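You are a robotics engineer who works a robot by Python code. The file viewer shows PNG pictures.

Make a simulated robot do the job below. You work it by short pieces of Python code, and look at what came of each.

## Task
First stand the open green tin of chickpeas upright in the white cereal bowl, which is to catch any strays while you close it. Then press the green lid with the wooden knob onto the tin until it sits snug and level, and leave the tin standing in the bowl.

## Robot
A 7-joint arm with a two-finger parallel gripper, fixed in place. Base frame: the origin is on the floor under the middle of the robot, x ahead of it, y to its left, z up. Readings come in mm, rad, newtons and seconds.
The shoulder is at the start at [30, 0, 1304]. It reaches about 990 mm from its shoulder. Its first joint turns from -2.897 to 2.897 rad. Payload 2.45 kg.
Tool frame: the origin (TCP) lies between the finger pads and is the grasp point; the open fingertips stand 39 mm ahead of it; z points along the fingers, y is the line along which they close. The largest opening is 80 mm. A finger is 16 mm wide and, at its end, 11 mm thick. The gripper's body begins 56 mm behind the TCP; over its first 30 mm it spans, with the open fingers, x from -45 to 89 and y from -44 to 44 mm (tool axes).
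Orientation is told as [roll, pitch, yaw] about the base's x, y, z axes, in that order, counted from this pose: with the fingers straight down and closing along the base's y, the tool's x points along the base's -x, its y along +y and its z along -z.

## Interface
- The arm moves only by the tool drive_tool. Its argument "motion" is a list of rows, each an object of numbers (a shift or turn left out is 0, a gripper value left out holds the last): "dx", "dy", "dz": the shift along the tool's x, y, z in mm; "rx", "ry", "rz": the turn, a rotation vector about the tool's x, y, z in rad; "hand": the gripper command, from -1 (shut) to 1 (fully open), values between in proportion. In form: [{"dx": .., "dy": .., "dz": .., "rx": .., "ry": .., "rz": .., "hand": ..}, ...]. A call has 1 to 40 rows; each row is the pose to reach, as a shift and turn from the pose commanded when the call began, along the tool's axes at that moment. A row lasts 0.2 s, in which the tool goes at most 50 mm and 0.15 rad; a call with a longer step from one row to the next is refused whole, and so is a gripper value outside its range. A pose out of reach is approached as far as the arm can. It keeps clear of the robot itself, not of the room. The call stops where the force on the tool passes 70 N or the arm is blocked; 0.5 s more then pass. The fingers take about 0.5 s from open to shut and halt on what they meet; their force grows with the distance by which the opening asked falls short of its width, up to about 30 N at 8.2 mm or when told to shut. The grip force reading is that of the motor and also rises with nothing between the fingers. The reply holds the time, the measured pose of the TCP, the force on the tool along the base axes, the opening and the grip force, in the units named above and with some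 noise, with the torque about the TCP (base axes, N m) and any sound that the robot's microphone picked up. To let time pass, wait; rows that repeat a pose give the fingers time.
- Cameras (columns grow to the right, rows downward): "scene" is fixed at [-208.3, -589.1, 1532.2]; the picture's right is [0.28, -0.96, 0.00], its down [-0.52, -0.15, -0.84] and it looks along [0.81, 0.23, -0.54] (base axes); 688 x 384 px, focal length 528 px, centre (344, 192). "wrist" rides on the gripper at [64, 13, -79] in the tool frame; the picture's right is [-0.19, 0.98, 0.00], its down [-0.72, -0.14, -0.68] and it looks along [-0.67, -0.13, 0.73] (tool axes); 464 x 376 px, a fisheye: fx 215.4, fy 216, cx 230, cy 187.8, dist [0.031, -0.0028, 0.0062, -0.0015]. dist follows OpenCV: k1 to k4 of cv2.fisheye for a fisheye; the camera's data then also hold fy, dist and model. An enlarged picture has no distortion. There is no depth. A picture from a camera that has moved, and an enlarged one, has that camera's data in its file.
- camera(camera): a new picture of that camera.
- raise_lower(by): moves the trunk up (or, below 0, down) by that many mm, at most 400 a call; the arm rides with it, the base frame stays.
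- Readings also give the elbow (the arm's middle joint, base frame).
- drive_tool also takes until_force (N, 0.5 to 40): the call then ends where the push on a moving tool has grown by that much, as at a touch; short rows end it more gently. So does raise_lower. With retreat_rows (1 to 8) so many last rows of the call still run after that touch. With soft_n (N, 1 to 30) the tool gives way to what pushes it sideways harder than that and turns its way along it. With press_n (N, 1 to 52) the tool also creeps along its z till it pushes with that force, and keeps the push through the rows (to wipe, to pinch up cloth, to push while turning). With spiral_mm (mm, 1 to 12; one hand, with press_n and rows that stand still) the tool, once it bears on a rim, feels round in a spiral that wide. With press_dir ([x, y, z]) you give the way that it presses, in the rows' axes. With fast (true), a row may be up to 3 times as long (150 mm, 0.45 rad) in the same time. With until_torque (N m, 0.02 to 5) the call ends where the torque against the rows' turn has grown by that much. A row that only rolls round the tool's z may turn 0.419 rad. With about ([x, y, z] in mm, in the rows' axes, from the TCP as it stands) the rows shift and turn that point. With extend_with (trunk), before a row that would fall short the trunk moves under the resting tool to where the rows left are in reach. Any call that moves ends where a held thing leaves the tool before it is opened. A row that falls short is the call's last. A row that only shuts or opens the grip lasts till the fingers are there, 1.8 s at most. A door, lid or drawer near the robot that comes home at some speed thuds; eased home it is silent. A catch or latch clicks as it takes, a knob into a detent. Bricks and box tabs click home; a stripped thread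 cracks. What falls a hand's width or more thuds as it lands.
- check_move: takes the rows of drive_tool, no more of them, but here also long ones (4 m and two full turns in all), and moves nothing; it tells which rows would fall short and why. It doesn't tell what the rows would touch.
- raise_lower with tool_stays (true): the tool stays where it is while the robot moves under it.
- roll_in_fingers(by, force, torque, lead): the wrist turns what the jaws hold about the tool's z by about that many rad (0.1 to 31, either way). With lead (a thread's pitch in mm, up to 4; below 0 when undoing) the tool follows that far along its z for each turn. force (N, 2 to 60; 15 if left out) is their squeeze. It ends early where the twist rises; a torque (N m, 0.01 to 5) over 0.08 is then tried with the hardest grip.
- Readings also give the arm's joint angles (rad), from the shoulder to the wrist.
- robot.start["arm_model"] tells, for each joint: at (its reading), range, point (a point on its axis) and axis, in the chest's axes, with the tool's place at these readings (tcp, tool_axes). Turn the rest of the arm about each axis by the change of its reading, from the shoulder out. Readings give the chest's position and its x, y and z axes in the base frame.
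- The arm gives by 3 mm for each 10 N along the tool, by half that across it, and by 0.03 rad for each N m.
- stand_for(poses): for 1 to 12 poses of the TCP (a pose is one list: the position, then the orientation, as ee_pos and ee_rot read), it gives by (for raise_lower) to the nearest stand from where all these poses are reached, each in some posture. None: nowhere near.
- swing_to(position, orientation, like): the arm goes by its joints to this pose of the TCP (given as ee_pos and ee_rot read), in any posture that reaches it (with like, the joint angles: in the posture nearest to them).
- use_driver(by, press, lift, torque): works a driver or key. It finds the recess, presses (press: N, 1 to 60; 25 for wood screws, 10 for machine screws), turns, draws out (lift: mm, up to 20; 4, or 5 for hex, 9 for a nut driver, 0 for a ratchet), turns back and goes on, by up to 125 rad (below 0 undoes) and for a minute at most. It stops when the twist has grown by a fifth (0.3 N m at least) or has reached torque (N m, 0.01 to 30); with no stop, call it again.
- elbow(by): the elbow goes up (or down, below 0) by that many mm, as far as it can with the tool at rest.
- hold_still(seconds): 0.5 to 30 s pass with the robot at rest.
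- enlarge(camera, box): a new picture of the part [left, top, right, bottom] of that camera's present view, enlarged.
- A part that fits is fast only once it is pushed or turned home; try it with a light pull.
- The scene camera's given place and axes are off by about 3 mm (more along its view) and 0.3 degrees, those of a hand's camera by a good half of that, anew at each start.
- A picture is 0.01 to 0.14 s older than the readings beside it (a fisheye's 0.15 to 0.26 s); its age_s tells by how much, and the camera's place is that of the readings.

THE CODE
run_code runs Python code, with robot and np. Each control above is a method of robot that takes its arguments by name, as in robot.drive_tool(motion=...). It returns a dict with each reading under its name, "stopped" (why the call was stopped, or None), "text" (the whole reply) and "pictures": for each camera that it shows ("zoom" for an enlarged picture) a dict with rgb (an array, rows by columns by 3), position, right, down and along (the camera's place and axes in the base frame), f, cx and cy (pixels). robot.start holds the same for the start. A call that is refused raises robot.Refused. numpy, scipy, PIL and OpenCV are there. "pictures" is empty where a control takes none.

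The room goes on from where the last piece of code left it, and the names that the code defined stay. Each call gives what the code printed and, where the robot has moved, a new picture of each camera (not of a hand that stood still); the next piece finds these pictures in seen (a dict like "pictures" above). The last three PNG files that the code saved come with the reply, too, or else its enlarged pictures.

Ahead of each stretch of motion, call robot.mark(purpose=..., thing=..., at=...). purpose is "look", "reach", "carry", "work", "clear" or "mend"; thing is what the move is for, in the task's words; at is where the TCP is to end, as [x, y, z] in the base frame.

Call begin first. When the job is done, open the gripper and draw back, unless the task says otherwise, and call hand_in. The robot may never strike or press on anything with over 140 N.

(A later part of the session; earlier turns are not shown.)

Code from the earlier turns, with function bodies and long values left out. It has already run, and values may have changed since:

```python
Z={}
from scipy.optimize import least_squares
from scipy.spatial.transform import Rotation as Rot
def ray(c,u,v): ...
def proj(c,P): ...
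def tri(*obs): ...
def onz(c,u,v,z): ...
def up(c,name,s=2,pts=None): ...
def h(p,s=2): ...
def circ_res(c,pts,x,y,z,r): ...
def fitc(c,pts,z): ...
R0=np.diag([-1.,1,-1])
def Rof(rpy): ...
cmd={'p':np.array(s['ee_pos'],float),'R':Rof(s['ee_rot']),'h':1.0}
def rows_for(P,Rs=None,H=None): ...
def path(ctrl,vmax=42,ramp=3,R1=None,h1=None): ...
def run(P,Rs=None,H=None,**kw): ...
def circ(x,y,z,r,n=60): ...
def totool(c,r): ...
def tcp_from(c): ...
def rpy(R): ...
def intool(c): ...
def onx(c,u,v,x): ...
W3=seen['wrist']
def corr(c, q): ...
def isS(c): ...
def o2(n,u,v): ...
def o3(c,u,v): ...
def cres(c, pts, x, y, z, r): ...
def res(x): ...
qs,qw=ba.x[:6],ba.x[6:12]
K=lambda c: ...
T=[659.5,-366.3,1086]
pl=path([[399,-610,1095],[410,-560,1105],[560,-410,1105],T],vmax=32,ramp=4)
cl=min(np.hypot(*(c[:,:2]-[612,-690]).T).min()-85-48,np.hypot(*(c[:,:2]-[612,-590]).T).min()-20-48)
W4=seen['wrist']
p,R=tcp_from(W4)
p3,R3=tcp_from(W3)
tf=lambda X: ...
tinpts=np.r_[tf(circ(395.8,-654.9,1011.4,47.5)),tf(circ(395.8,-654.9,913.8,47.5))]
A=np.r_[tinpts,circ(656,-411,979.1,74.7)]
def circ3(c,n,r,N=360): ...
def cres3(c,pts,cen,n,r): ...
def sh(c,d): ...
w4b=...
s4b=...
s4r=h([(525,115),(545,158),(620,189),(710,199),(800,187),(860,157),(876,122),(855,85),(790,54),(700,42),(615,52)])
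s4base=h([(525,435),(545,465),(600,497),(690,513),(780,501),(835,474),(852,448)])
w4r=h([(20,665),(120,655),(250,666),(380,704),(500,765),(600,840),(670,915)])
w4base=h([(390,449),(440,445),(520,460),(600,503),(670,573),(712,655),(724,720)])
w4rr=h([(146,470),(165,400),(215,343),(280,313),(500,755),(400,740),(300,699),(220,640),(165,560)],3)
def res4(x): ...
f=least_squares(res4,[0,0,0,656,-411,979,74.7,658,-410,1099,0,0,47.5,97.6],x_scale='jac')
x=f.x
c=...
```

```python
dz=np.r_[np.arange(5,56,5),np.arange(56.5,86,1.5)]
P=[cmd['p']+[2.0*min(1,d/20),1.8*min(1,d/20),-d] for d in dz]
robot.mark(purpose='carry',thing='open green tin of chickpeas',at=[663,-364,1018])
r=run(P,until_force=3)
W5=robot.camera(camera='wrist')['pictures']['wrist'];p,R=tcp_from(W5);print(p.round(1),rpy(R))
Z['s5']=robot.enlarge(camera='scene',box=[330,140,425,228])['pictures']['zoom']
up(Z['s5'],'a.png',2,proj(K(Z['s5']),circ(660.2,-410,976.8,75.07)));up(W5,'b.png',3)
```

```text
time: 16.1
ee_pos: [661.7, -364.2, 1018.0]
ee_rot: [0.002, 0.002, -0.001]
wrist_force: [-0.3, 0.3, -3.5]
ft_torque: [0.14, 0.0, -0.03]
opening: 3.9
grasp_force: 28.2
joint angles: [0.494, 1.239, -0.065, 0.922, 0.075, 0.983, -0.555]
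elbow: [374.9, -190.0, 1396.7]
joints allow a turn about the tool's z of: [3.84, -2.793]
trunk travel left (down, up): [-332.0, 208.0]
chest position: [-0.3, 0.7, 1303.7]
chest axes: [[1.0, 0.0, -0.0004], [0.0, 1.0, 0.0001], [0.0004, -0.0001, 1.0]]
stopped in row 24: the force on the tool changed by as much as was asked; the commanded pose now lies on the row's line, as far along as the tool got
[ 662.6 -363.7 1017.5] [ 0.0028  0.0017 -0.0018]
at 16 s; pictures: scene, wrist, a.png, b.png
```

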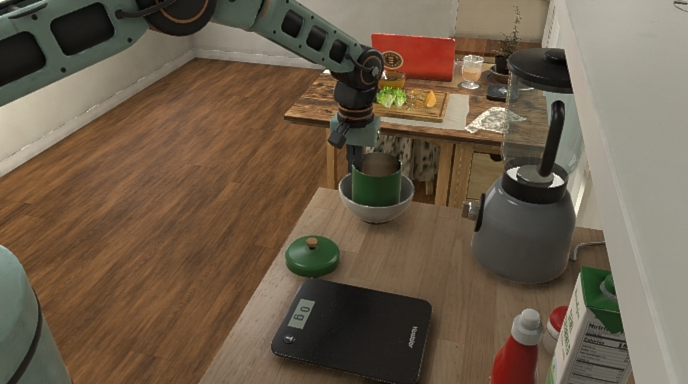

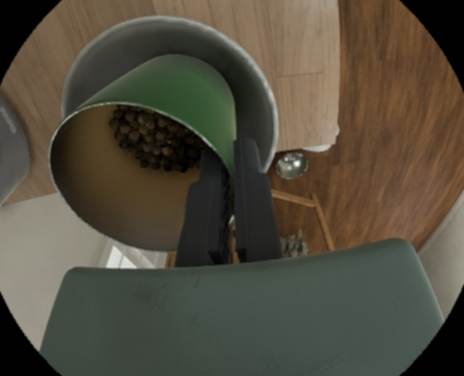

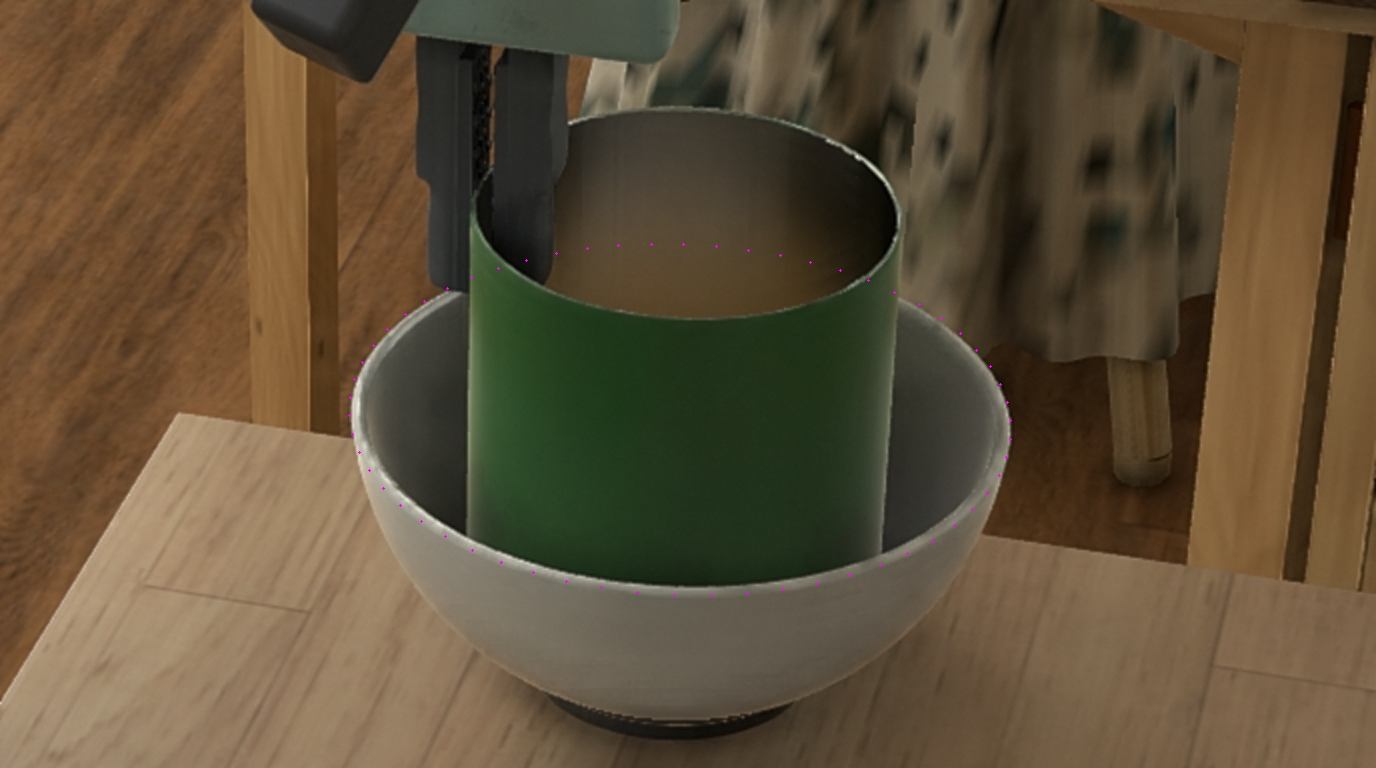

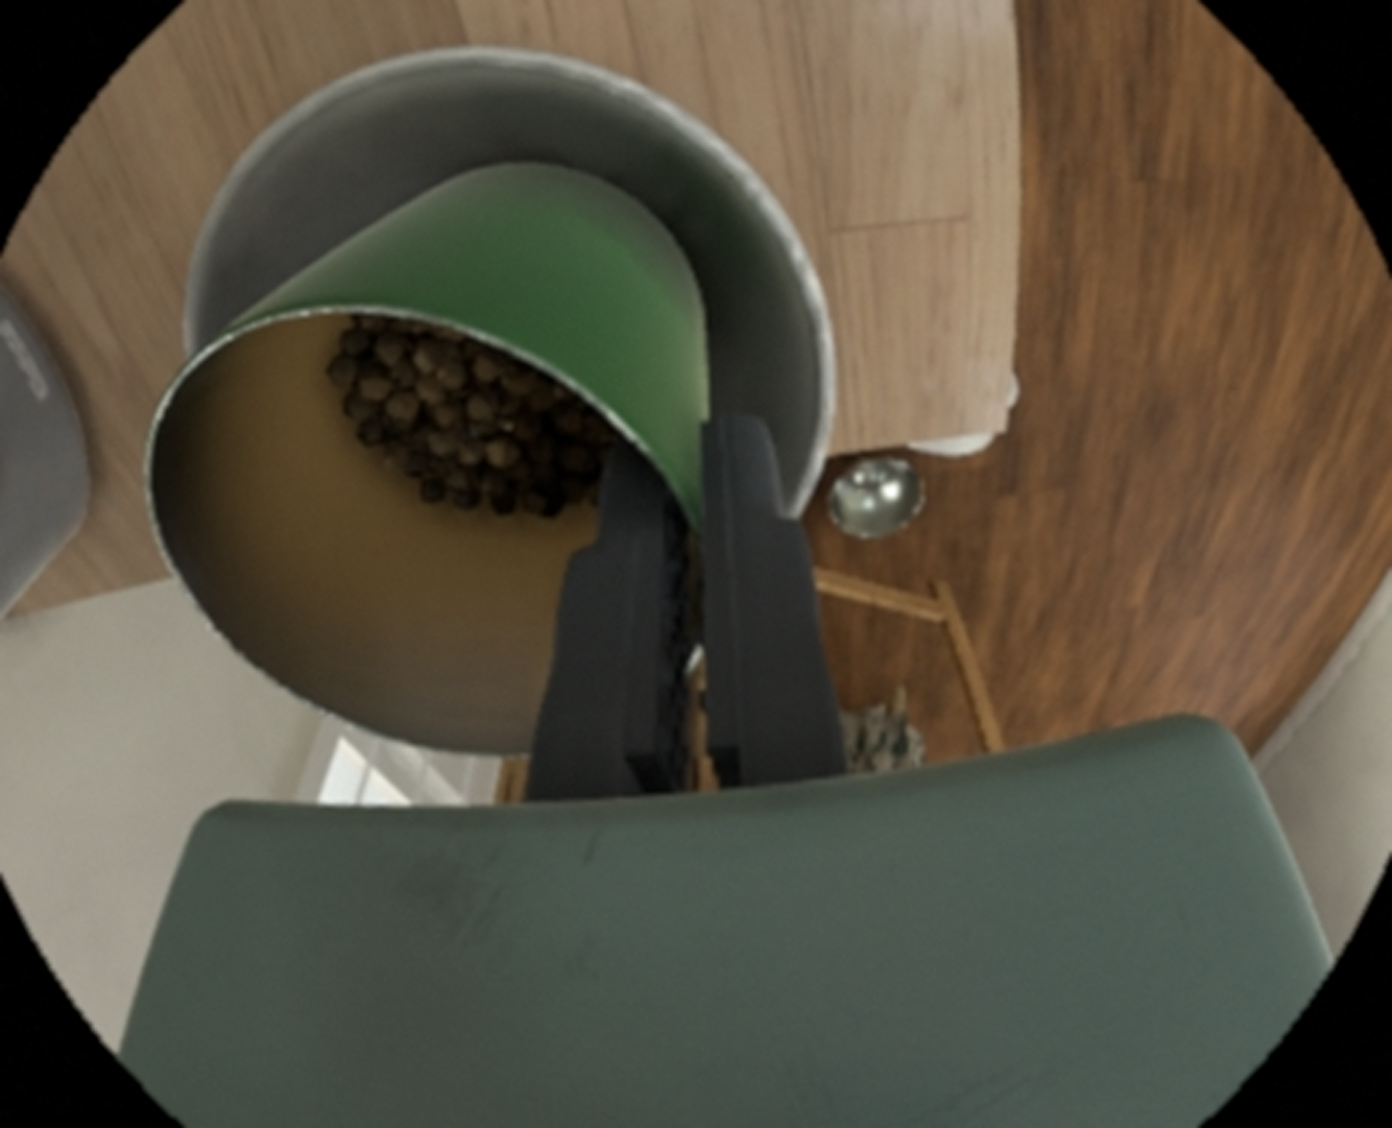

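```python
w5b=h([(184,330),(195,255),(235,170),(300,101),(390,58),(480,46),(580,62),(670,103),(750,168),(806,250),(834,350),(828,450),(805,510)],3)
w5r=h([(145,470),(165,398),(215,342),(280,313),(360,305),(450,321),(540,362),(620,424),(680,497),(500,754),(400,739),(300,698),(220,639),(165,560)],3)
w5base=h([(470,170),(530,162),(590,175),(650,213),(692,275),(706,330)],3)
s5b=h([(351,415),(372,350),(445,294),(915,305),(975,352),(1011,430),(985,497),(900,560),(790,590),(680,598),(540,577),(430,527),(368,465)])
s5r=h([(471,212),(490,258),(570,302),(700,322),(810,305),(880,267),(904,218),(880,172),(800,125),(690,106),(590,116)])
def res5(x):
    d=x[:3];b=x[3:6];br=x[6];t=x[7:10];n=np.array([x[10],x[11],1]);rt=x[12];Ht=97.8
    w=sh(K(W5),d);sc=K(Z['s5']);tb=t-n*Ht
    return np.r_[d/2,cres3(w,w5b,b,[0,0,1],br)/3,cres3(sc,s5b,b,[0,0,1],br)/.4,cres3(sc,s5r,t,n,rt)/.3,cres3(w,w5r,t,n,rt)/3,cres3(w,w5base,tb,n,rt)/3,x[10:12]/.02]
f=least_squares(res5,[0,0,0,660,-410,977,74.7,658,-410,1030,0,0,47.5],x_scale='jac');print(f.x.round(3),np.std(f.fun))
x=f.x;print('tin base',x[7:10]-np.array([x[10],x[11],1])*97.8)
```

```text
[  -0.012   -1.803   -0.762  657.005 -410.69   978.267   74.855  658.091 -410.482 1029.863    0.003   -0.007   47.665] 0.9474346097390579
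tin base [ 657.83697874 -409.75820537  932.06268803]
at 16 s; pictures: none, as the robot has not moved
```

```python
cmd['p']=np.array([662.3,-364.2,1017.5]);cmd['R']=R0
r=run([cmd['p']+[-.3,-.3,-1],cmd['p']+[-.5,-.5,-2]])
```

```text
time: 16.7
ee_pos: [662.1, -363.5, 1017.1]
ee_rot: [0.0, -0.002, -0.002]
wrist_force: [-1.3, 0.9, 0.5]
ft_torque: [0.07, -0.03, -0.02]
opening: 3.9
grasp_force: 28.4
joint angles: [0.494, 1.237, -0.065, 0.93, 0.075, 0.974, -0.557]
elbow: [378.0, -187.1, 1398.3]
joints allow a turn about the tool's z of: [3.84, -2.793]
trunk travel left (down, up): [-332.0, 208.0]
chest position: [-0.5, 0.9, 1303.8]
chest axes: [[1.0, 0.0, -0.0002], [0.0, 1.0, 0.0], [0.0002, 0.0, 1.0]]
at 17 s; pictures: scene, wrist
```

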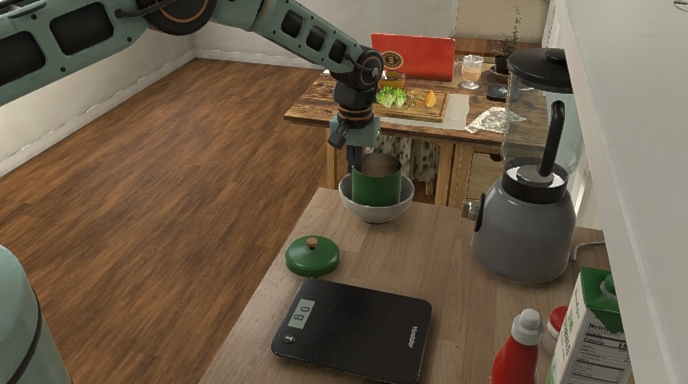

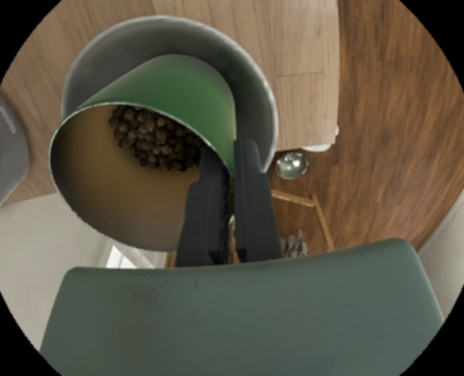

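```python
U=cmd['p']+[0,0,64]
robot.mark(purpose='clear',thing='open green tin of chickpeas',at=U.tolist())
P,Rs,_=path([U],vmax=24,ramp=2)
P=np.r_[[cmd['p']],P];H=[-0.4]*len(P)
r=run(P,None,H)
W6=robot.camera(camera='wrist')['pictures']['wrist'];p,R=tcp_from(W6);print(p.round(1),rpy(R))
Z['s6']=robot.enlarge(camera='scene',box=[330,140,425,228])['pictures']['zoom']
Z['w6']=robot.enlarge(camera='wrist',box=[95,10,280,190])['pictures']['zoom']
A=np.r_[circ(657,-410.7,978.3,74.85),circ(658.1,-410.5,1029.9,47.66)]
up(Z['s6'],'a.png',2,proj(K(Z['s6']),A));up(Z['w6'],'b.png',2,proj(K(Z['w6']),A))
```

```text
time: 19.0
ee_pos: [662.1, -364.0, 1079.3]
ee_rot: [0.0, -0.002, -0.002]
wrist_force: [0.2, 0.0, 0.0]
ft_torque: [-0.01, 0.0, 0.01]
opening: 24.0
grasp_force: 0.1
joint angles: [0.492, 1.141, -0.066, 0.955, 0.07, 1.045, -0.553]
elbow: [367.8, -185.5, 1434.3]
joints allow a turn about the tool's z of: [3.84, -2.793]
trunk travel left (down, up): [-332.0, 208.0]
chest position: [-0.3, 0.8, 1303.7]
chest axes: [[1.0, 0.0, -0.0004], [0.0, 1.0, 0.0001], [0.0004, -0.0001, 1.0]]
[ 663.2 -364.1 1078.5] [ 0.0005 -0.0002 -0.0017]
at 19 s; pictures: scene, wrist, a.png, b.png
```

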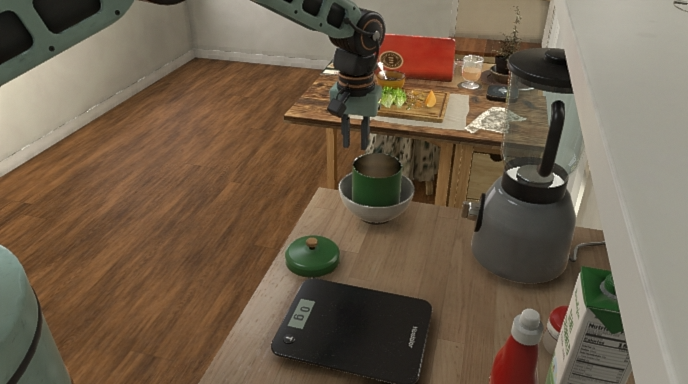

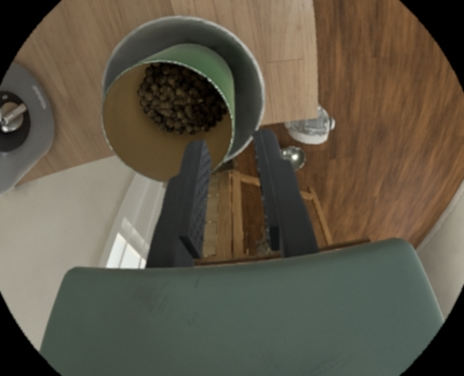

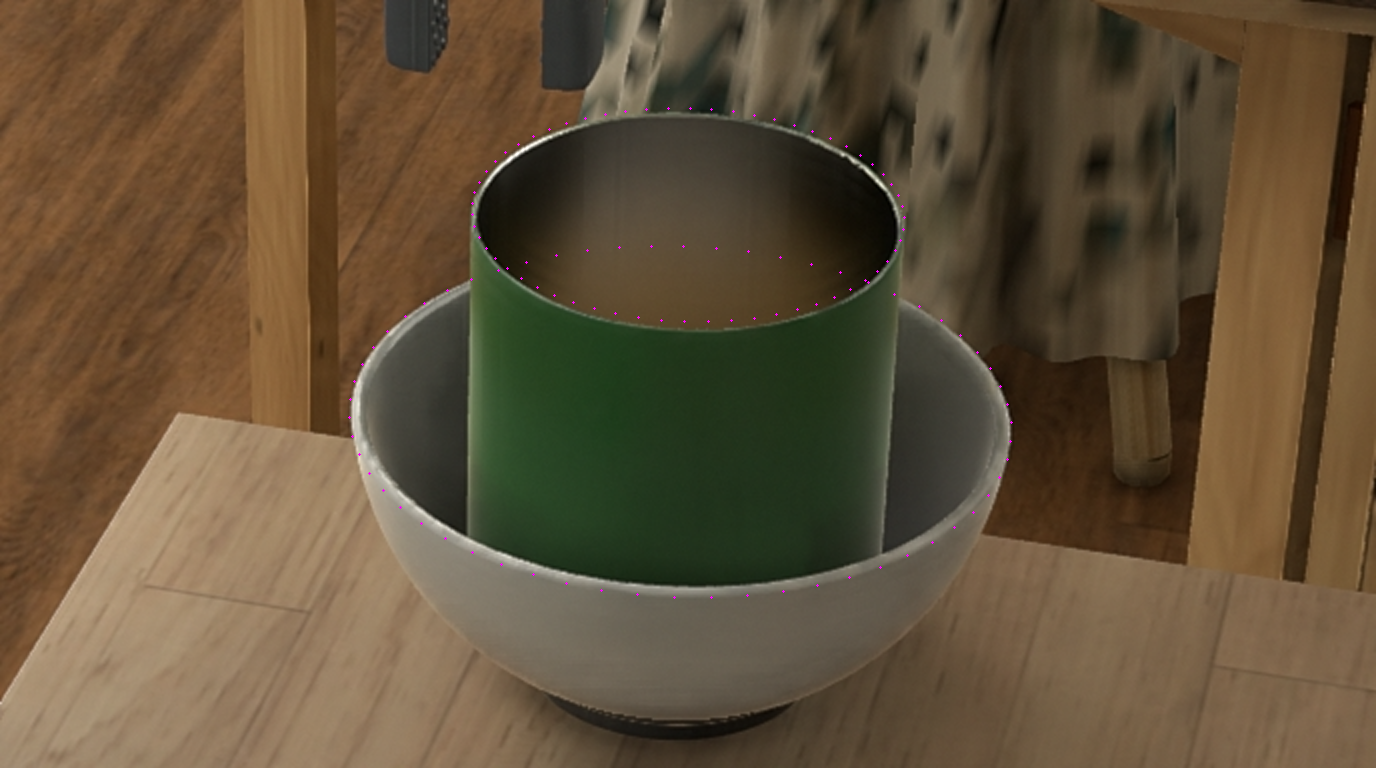

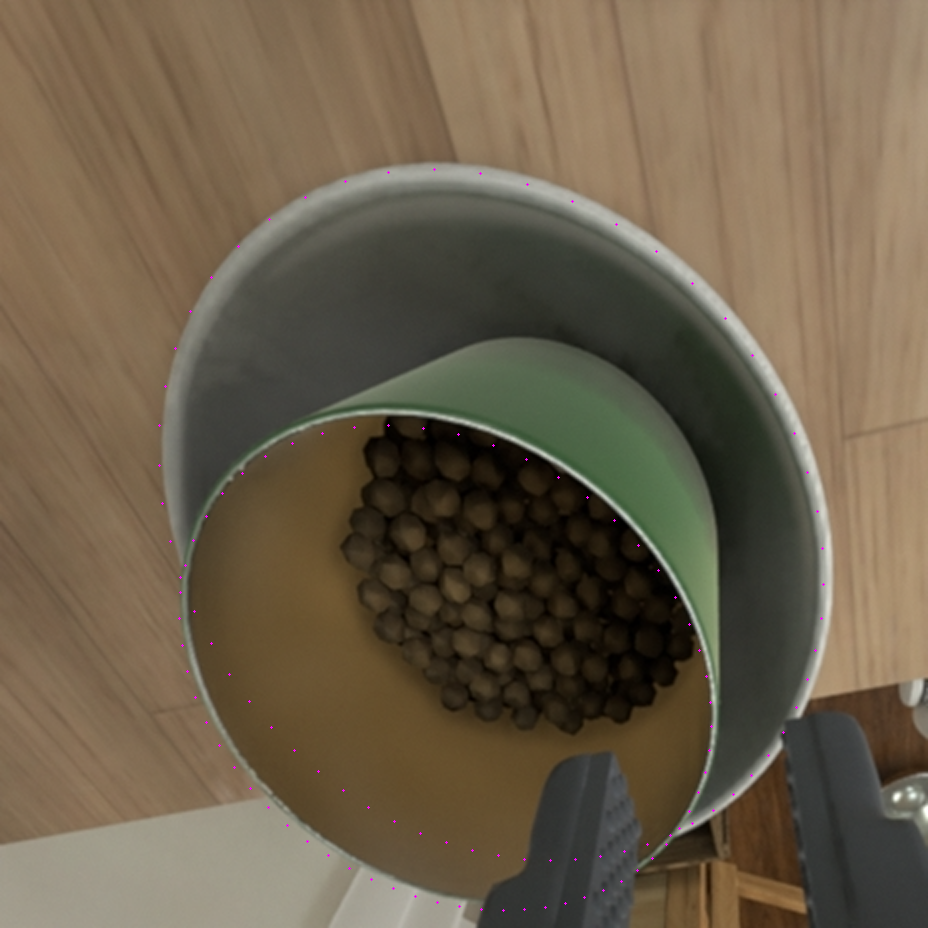

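```python
s6r=h([(472,218),(490,264),(570,310),(700,332),(810,315),(880,276),(903,226),(880,178),(800,130),(690,112),(590,121),(510,156)])
w6b=h([(162,450),(175,345),(225,255),(300,196),(370,170),(440,162),(540,181),(640,228),(720,297),(785,392),(823,500),(832,590),(815,690),(740,802)])
w6r=h([(182,600),(195,525),(235,463),(300,423),(390,407),(480,421),(570,465),(650,540),(700,627),(719,715),(705,790),(660,853),(460,899),(380,879),(290,821),(225,741),(192,665)])
w6base=h([(480,343),(530,337),(590,353),(660,402),(705,475),(718,540)])
def res6(x):
    d=x[:3];b=x[3:6];br=x[6];t=x[7:10];n=np.array([x[10],x[11],1]);rt=x[12];Ht=97.8
    w=sh(K(Z['w6']),d);sc=K(Z['s6']);tb=t-n*Ht
    return np.r_[d/2,cres3(w,w6b,b,[0,0,1],br)/2,cres3(sc,s5b,b,[0,0,1],br)/.4,cres3(sc,s6r,t,n,rt)/.3,cres3(w,w6r,t,n,rt)/2,cres3(w,w6base,tb,n,rt)/2,x[10:12]/.05]
f=least_squares(res6,[0,0,0,660,-410,977,74.7,658,-410,1030,0,0,47.5],x_scale='jac');print(f.x.round(3),np.std(f.fun))
x=f.x;X6=x.copy();print('tin base',x[7:10]-np.array([x[10],x[11],1])*97.8)
Z['lid2']=robot.enlarge(camera='scene',box=[280,226,346,286])['pictures']['zoom']
lx,ly=487,-332.3
A=np.r_[circ(lx,ly,912.8,49.4),circ(lx,ly,928,49.4),circ(lx,ly,937,5.5,12),circ(lx,ly,950,10.3,20)]
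up(Z['lid2'],'a.png',2,proj(K(Z['lid2']),A));up(Z['w2lid'],'b.png',2,proj(K(Z['w2lid']),A))
p,R=tcp_from(W6)
print('tips at 24',onx(K(Z['s6']),*h([(430,72)])[0],p[0]-7.5)-p,onx(corr(intool(Z['w6']),qw),*h([(611,752)])[0],7.5),onx(corr(intool(Z['w6']),qw),*h([(787,721)])[0],7.5))
```

```text
[  -0.417   -2.6     -1.975  656.306 -411.174  978.783   74.716  655.533 -411.012 1029.451   -0.011   -0.011   47.475] 0.8653309248125334
tin base [ 656.58856557 -409.91865185  931.65078583]
tips at 24 [ -7.49188372  11.96410387 -21.40375661] [  7.5 -13.4  23.1] [ 7.5 14.1 22.9]
at 19 s; pictures: a.png, b.png
```

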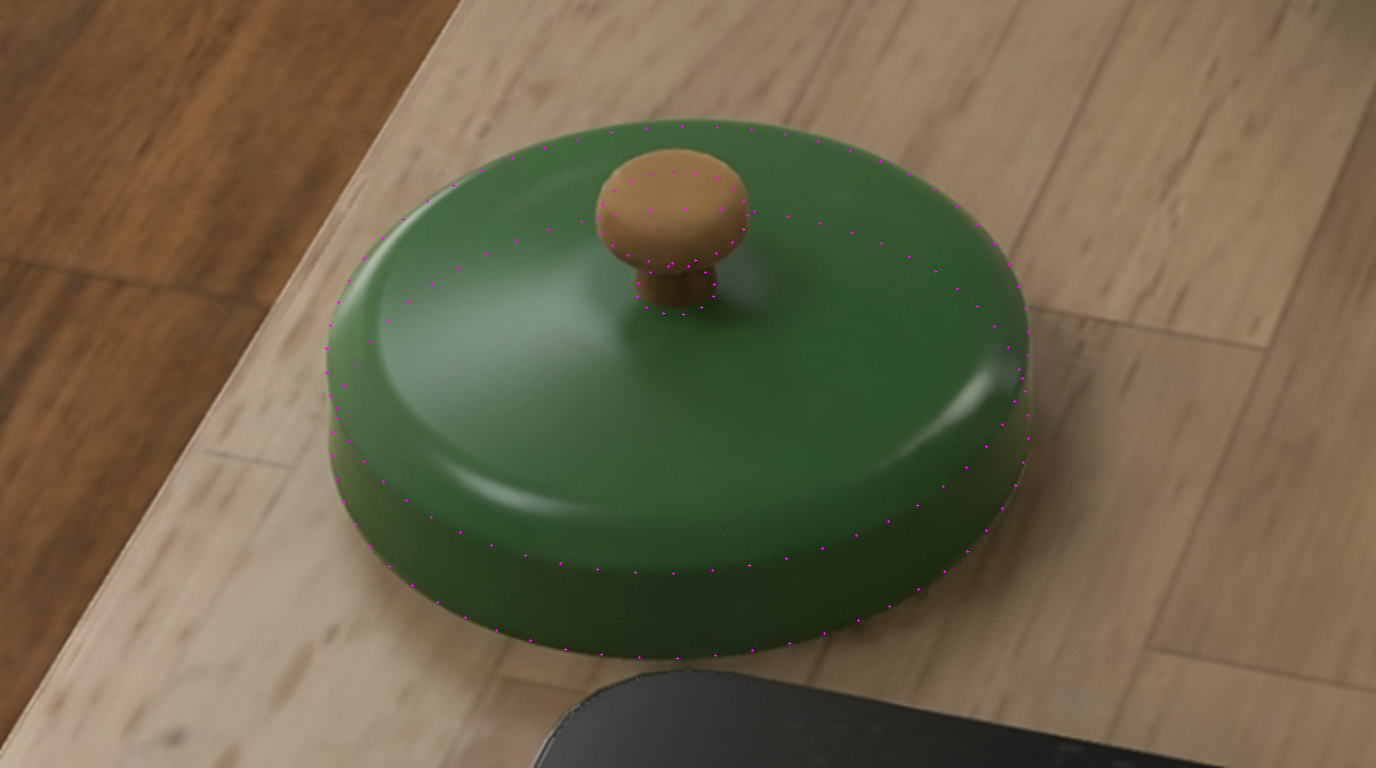

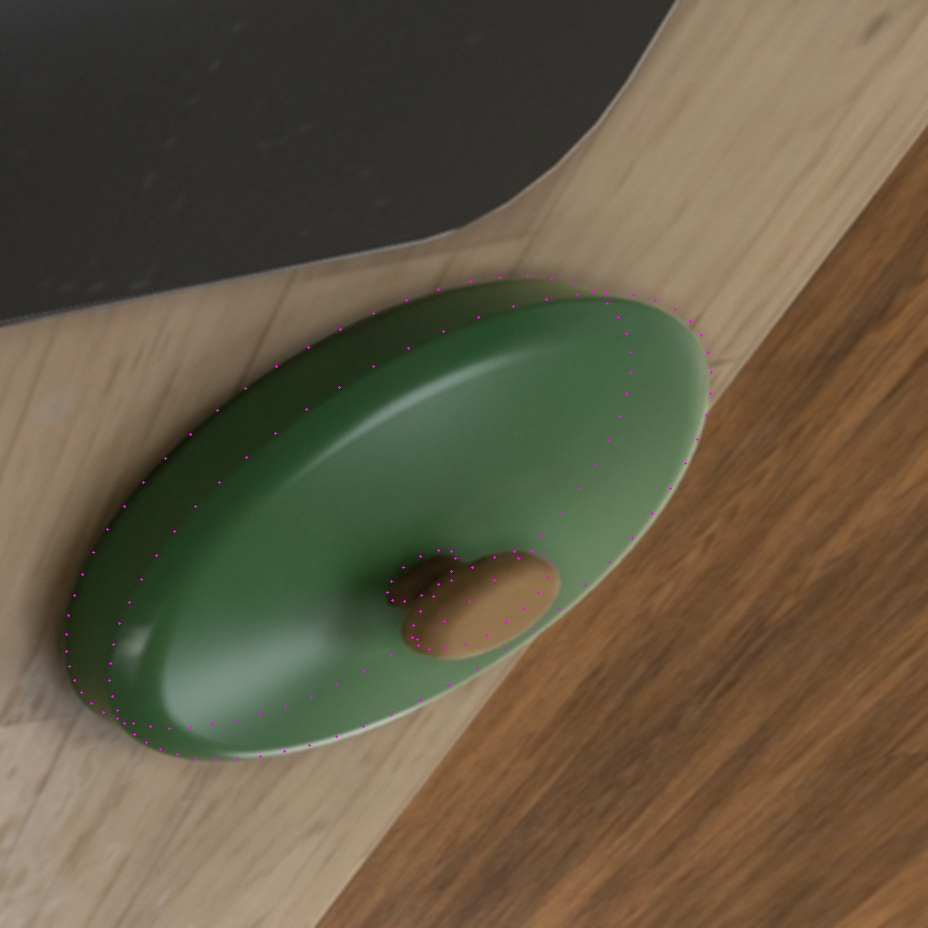

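```python
cmd['p']=np.array([662.5,-364.3,1079.0]);cmd['R']=Rof([0.0005,0,-0.0012])
robot.mark(purpose='reach',thing='green lid with the wooden knob',at=[487,-332,961])
pl=path([[560,-345,1085],[490,-332,1050],[487,-331.5,995]],vmax=36,ramp=3,R1=R0,h1=-0.15)
r=run(*pl)
W7=robot.camera(camera='wrist')['pictures']['wrist'];p,R=tcp_from(W7);print(p.round(1),rpy(R))
Z['s7']=robot.enlarge(camera='scene',box=[270,195,350,286])['pictures']['zoom']
Z['w7']=robot.enlarge(camera='wrist',box=[150,45,310,205])['pictures']['zoom']
A=np.r_[circ(lx,ly,912.8,49.4),circ(lx,ly,928,49.4),circ(lx,ly,951.5,10.3,20),[[p[0]+a,p[1]+b,p[2]-24.5] for a in(-7.5,7.5) for b in(-18,18)]]
up(Z['s7'],'a.png',2,proj(K(Z['s7']),A));up(Z['w7'],'b.png',2,proj(K(Z['w7']),A))
```

```text
time: 21.6
ee_pos: [484.2, -330.2, 996.1]
ee_rot: [-0.001, -0.005, -0.003]
wrist_force: [-0.5, -0.1, -0.1]
ft_torque: [-0.03, -0.01, -0.02]
opening: 34.7
grasp_force: 0.0
joint angles: [0.604, 0.937, -0.037, 1.71, 0.072, 0.49, -0.686]
elbow: [317.6, -202.0, 1510.8]
joints allow a turn about the tool's z of: [4.538, -3.142]
trunk travel left (down, up): [-332.0, 208.0]
chest position: [-0.4, 0.8, 1303.7]
chest axes: [[1.0, 0.0, -0.0003], [0.0, 1.0, 0.0001], [0.0003, -0.0001, 1.0]]
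[ 486.  -332.2  996.3] [ 0.0029 -0.0043 -0.0033]
at 22 s; pictures: scene, wrist, a.png, b.png
```

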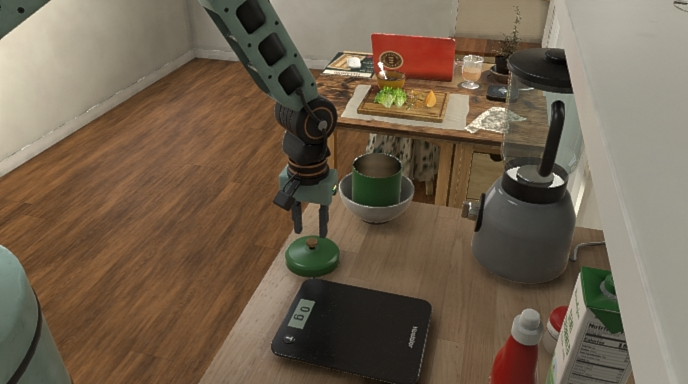

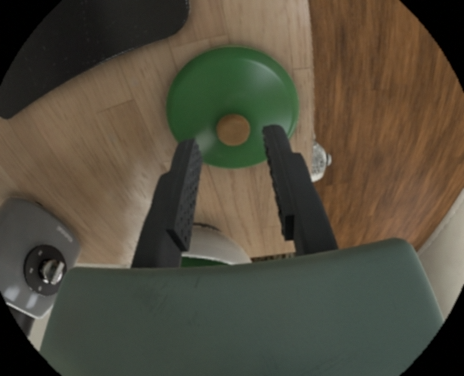

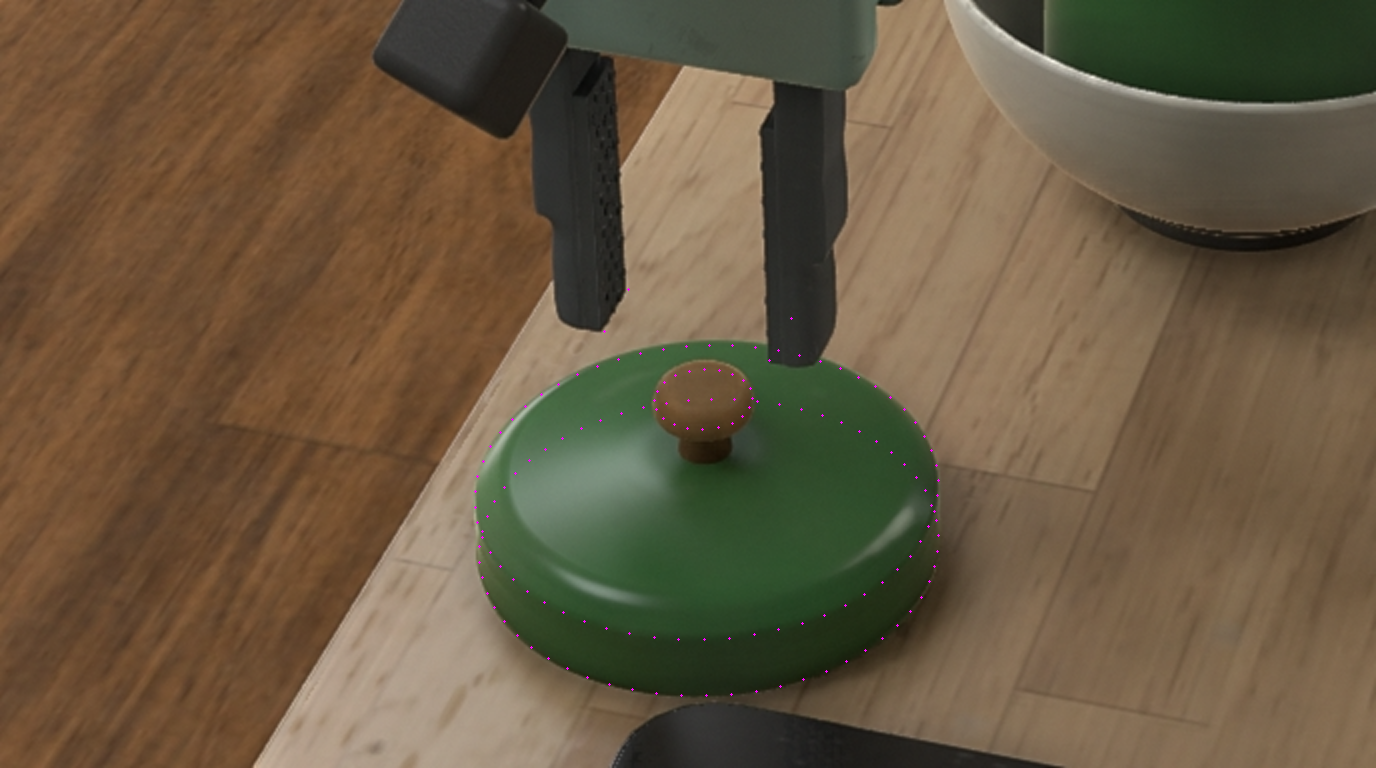

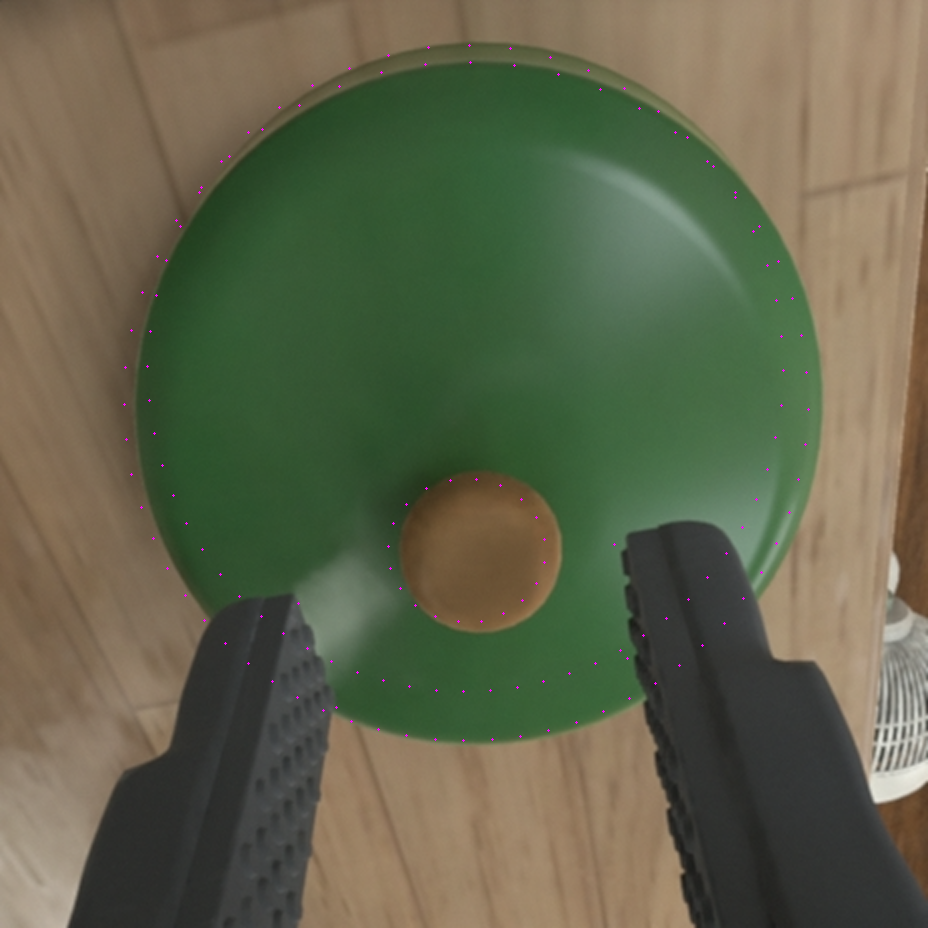

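```python
G=cmd['p']+[1.0,0.5,-34.5]
P,Rs,_=path([G],vmax=14,ramp=2)
H=[-0.15]*len(P)+[-1];P=np.r_[P,[G]]
r=run(P,None,H)
W8=robot.camera(camera='wrist')['pictures']['wrist'];p,R=tcp_from(W8);print(p.round(1),rpy(R))
Z['s8']=robot.enlarge(camera='scene',box=[280,226,346,286])['pictures']['zoom']
Z['w8']=robot.enlarge(camera='wrist',box=[140,50,320,215])['pictures']['zoom']
A=np.r_[circ(lx,ly,912.8,49.4),circ(lx,ly,928,49.4),circ(lx,ly,951.5,10.3,20)]
up(Z['s8'],'a.png',2,proj(K(Z['s8']),A));up(Z['w8'],'b.png',2,proj(K(Z['w8']),A))
```

```text
time: 23.7
ee_pos: [487.6, -330.1, 960.9]
ee_rot: [-0.001, -0.003, -0.003]
wrist_force: [-0.1, -0.2, -0.3]
ft_torque: [0.0, 0.0, -0.01]
opening: 20.3
grasp_force: 29.9
joint angles: [0.604, 1.012, -0.031, 1.679, 0.072, 0.45, -0.682]
elbow: [327.3, -207.7, 1483.0]
joints allow a turn about the tool's z of: [4.538, -3.142]
trunk travel left (down, up): [-332.0, 208.0]
chest position: [-0.4, 0.8, 1303.7]
chest axes: [[1.0, 0.0, -0.0003], [0.0, 1.0, 0.0001], [0.0003, -0.0001, 1.0]]
[ 488.6 -330.3  961.9] [ 0.003  -0.0046 -0.0032]
at 24 s; pictures: scene, wrist, a.png, b.png
```

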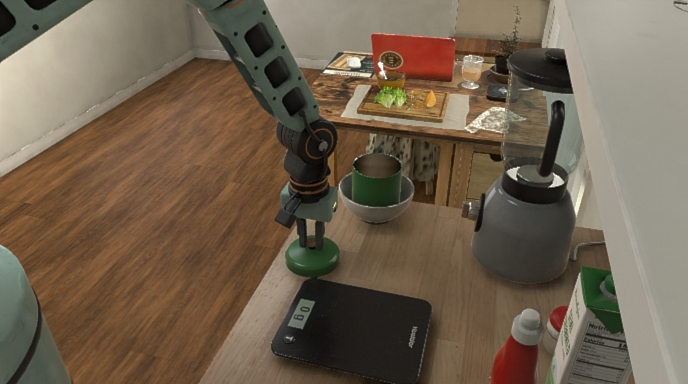

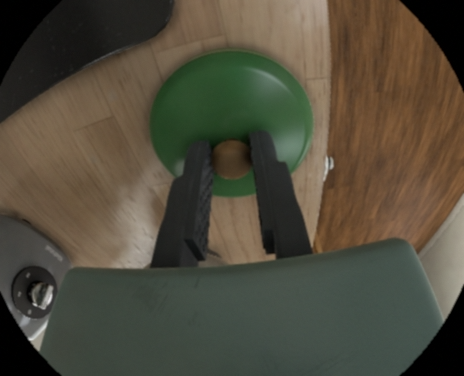

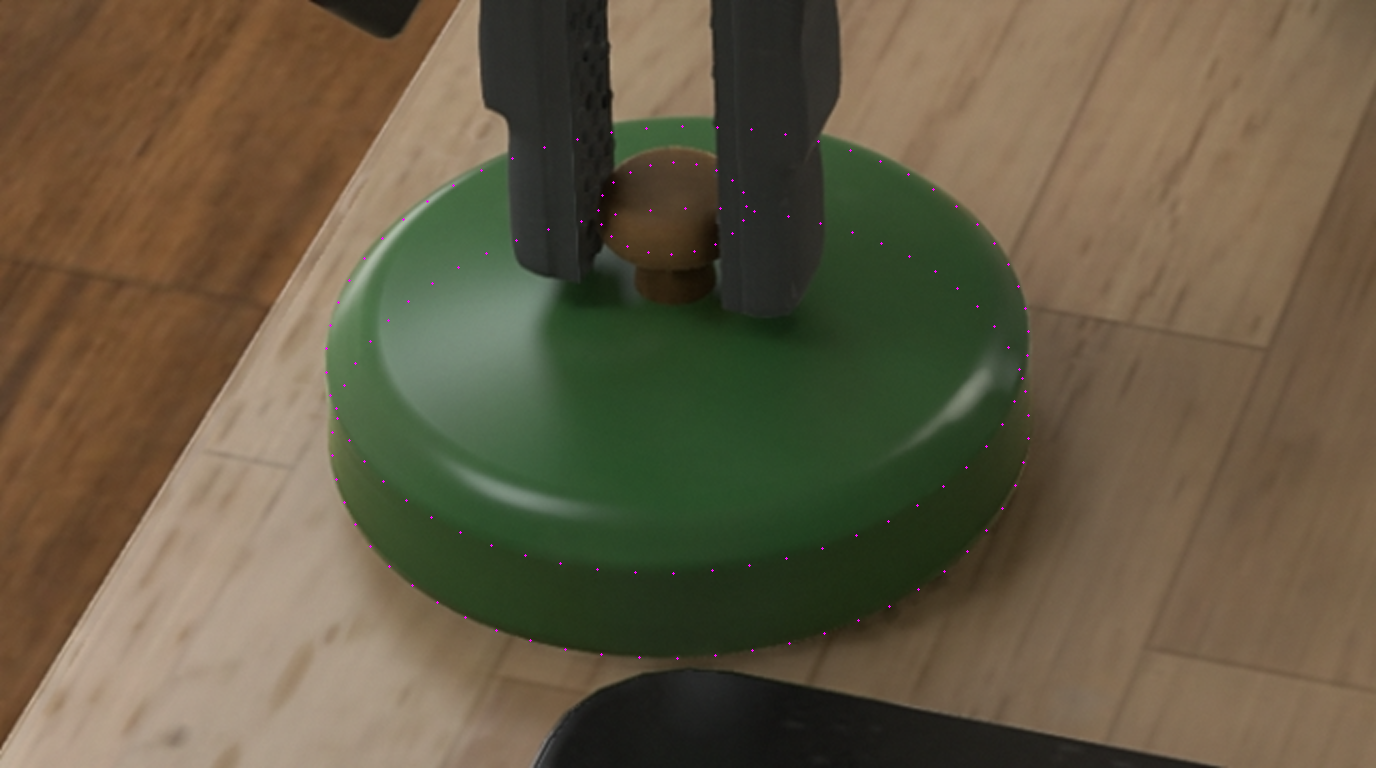

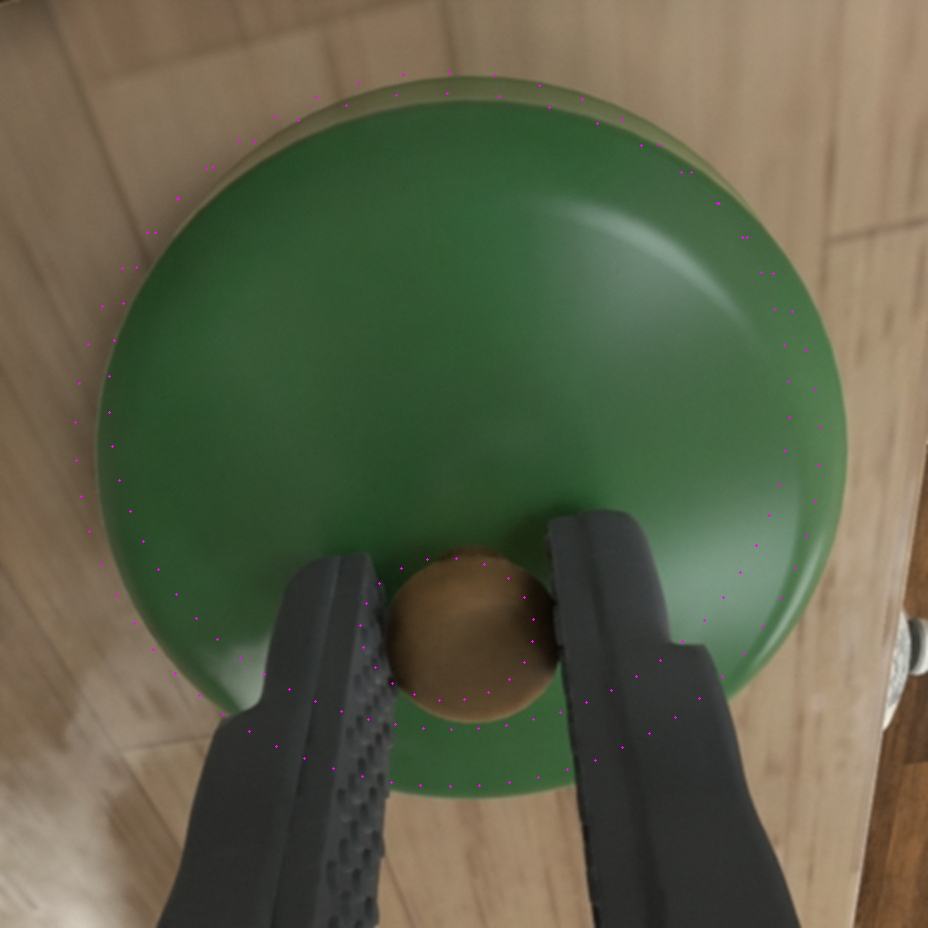

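```python
def edge_sub(img,p,nrm,w=4):
    from scipy.ndimage import map_coordinates
    t=np.linspace(-w,w,int(8*w+1));tg=np.array([-nrm[1],nrm[0]])
    prof=np.mean([np.stack([map_coordinates(img[...,k].astype(float),[p[1]+t*nrm[1]+o*tg[1],p[0]+t*nrm[0]+o*tg[0]],order=1) for k in range(3)],1) for o in(-1.5,-.5,.5,1.5)],0)
    g=np.linalg.norm(np.gradient(prof,axis=0),axis=1);g=np.convolve(g,np.ones(5)/5,'same');i=np.argmax(g)
    m=(abs(t-t[i])<1.3);return np.array(p)+np.array(nrm)*np.sum(t[m]*g[m]**2)/np.sum(g[m]**2)
im=Z['s6']['rgb'];sc=K(Z['s6']);E=[]
for (u0,v0),(u1,v1) in (h([(471,270),(467,520)]),h([(900,280),(883,540)])):
    e=np.array([edge_sub(im,(u0+(u1-u0)*a,v0+(v1-v0)*a),(1,0),3) for a in np.linspace(0,1,25)])
    D=np.array([ray(sc,*q)[1] for q in e]);n=np.linalg.svd(D)[2][-1];n*=np.sign(n[1]);print('side plane normal',n.round(4));E.append(n)
lat=-np.mean([n[2] for n in E]);print('lateral tilt',lat)
nx=-0.013;ny=0.5*(-0.011+(lat+0.2*nx)/0.98);print(nx,ny)
Gl=cmd['p'].copy()
Rt=Rot.from_rotvec([-ny,nx-0.003,0]).as_matrix()
T=Gl+[168.3,-78.7,116.7+13]+48.5*np.array([nx,ny,0])
pl=path([Gl+[0,0,110],Gl+[40,-19,165],T+[-15,7,28],T],vmax=34,ramp=3,R1=Rt@R0)
b=pl[0]-Gl+[lx,ly,912.8];print(np.c_[np.hypot(*(b[:,:2]-[655.5,-411]).T)-97,b[:,2]-1029.5].round())
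assert abs(ny)<0.025
robot.mark(purpose='carry',thing='green lid with the wooden knob',at=(T-[0,0,15]).tolist())
r=run(*pl)
W9=robot.camera(camera='wrist')['pictures']['wrist'];p,R=tcp_from(W9);print(cmd['p'],p.round(1),rpy(R))
Z['s9']=robot.enlarge(camera='scene',box=[340,128,415,192])['pictures']['zoom']
Z['w9']=robot.enlarge(camera='wrist',box=[140,5,320,205])['pictures']['zoom']
A=np.r_[circ(*X6[3:7]),circ3(X6[7:10],[X6[10],X6[11],1],X6[12],60),circ(655.5,-411,1042.5,49.4),circ(655.5,-411,1057.7,49.4)]
up(Z['s9'],'a.png',2,proj(K(Z['s9']),A));up(Z['w9'],'b.png',2,proj(K(Z['w9']),A))
```

```text
side plane normal [-0.2543  0.9671 -0.001 ]
side plane normal [-0.1516  0.9884 -0.0057]
lateral tilt 0.003360008052936764
-0.013 -0.005112240789317977
[[  89. -110.]
 [  88.  -94.]
 [  85.  -67.]
 [  76.  -38.]
 [  60.  -11.]
 [  37.   10.]
 [  10.   24.]
 [ -21.   30.]
 [ -51.   31.]
 [ -78.   25.]
 [ -92.   18.]
 [ -96.   13.]]
time: 26.8
ee_pos: [654.6, -411.3, 1091.0]
ee_rot: [0.009, -0.018, -0.002]
wrist_force: [0.0, 1.0, -0.8]
ft_torque: [0.0, -0.01, -0.02]
opening: 20.3
grasp_force: 30.0
joint angles: [0.571, 1.18, -0.038, 0.838, 0.059, 1.117, -0.609]
elbow: [354.8, -210.9, 1420.1]
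joints allow a turn about the tool's z of: [3.84, -2.618]
trunk travel left (down, up): [-332.0, 208.0]
chest position: [-0.3, 0.8, 1303.7]
chest axes: [[1.0, 0.0, -0.0004], [0.0, 1.0, 0.0001], [0.0004, -0.0001, 1.0]]
[ 655.6695     -409.94794368 1090.2       ] [ 653.8 -411.3 1091.4] [ 0.0088 -0.0158 -0.001 ]
at 27 s; pictures: scene, wrist, a.png, b.png
```

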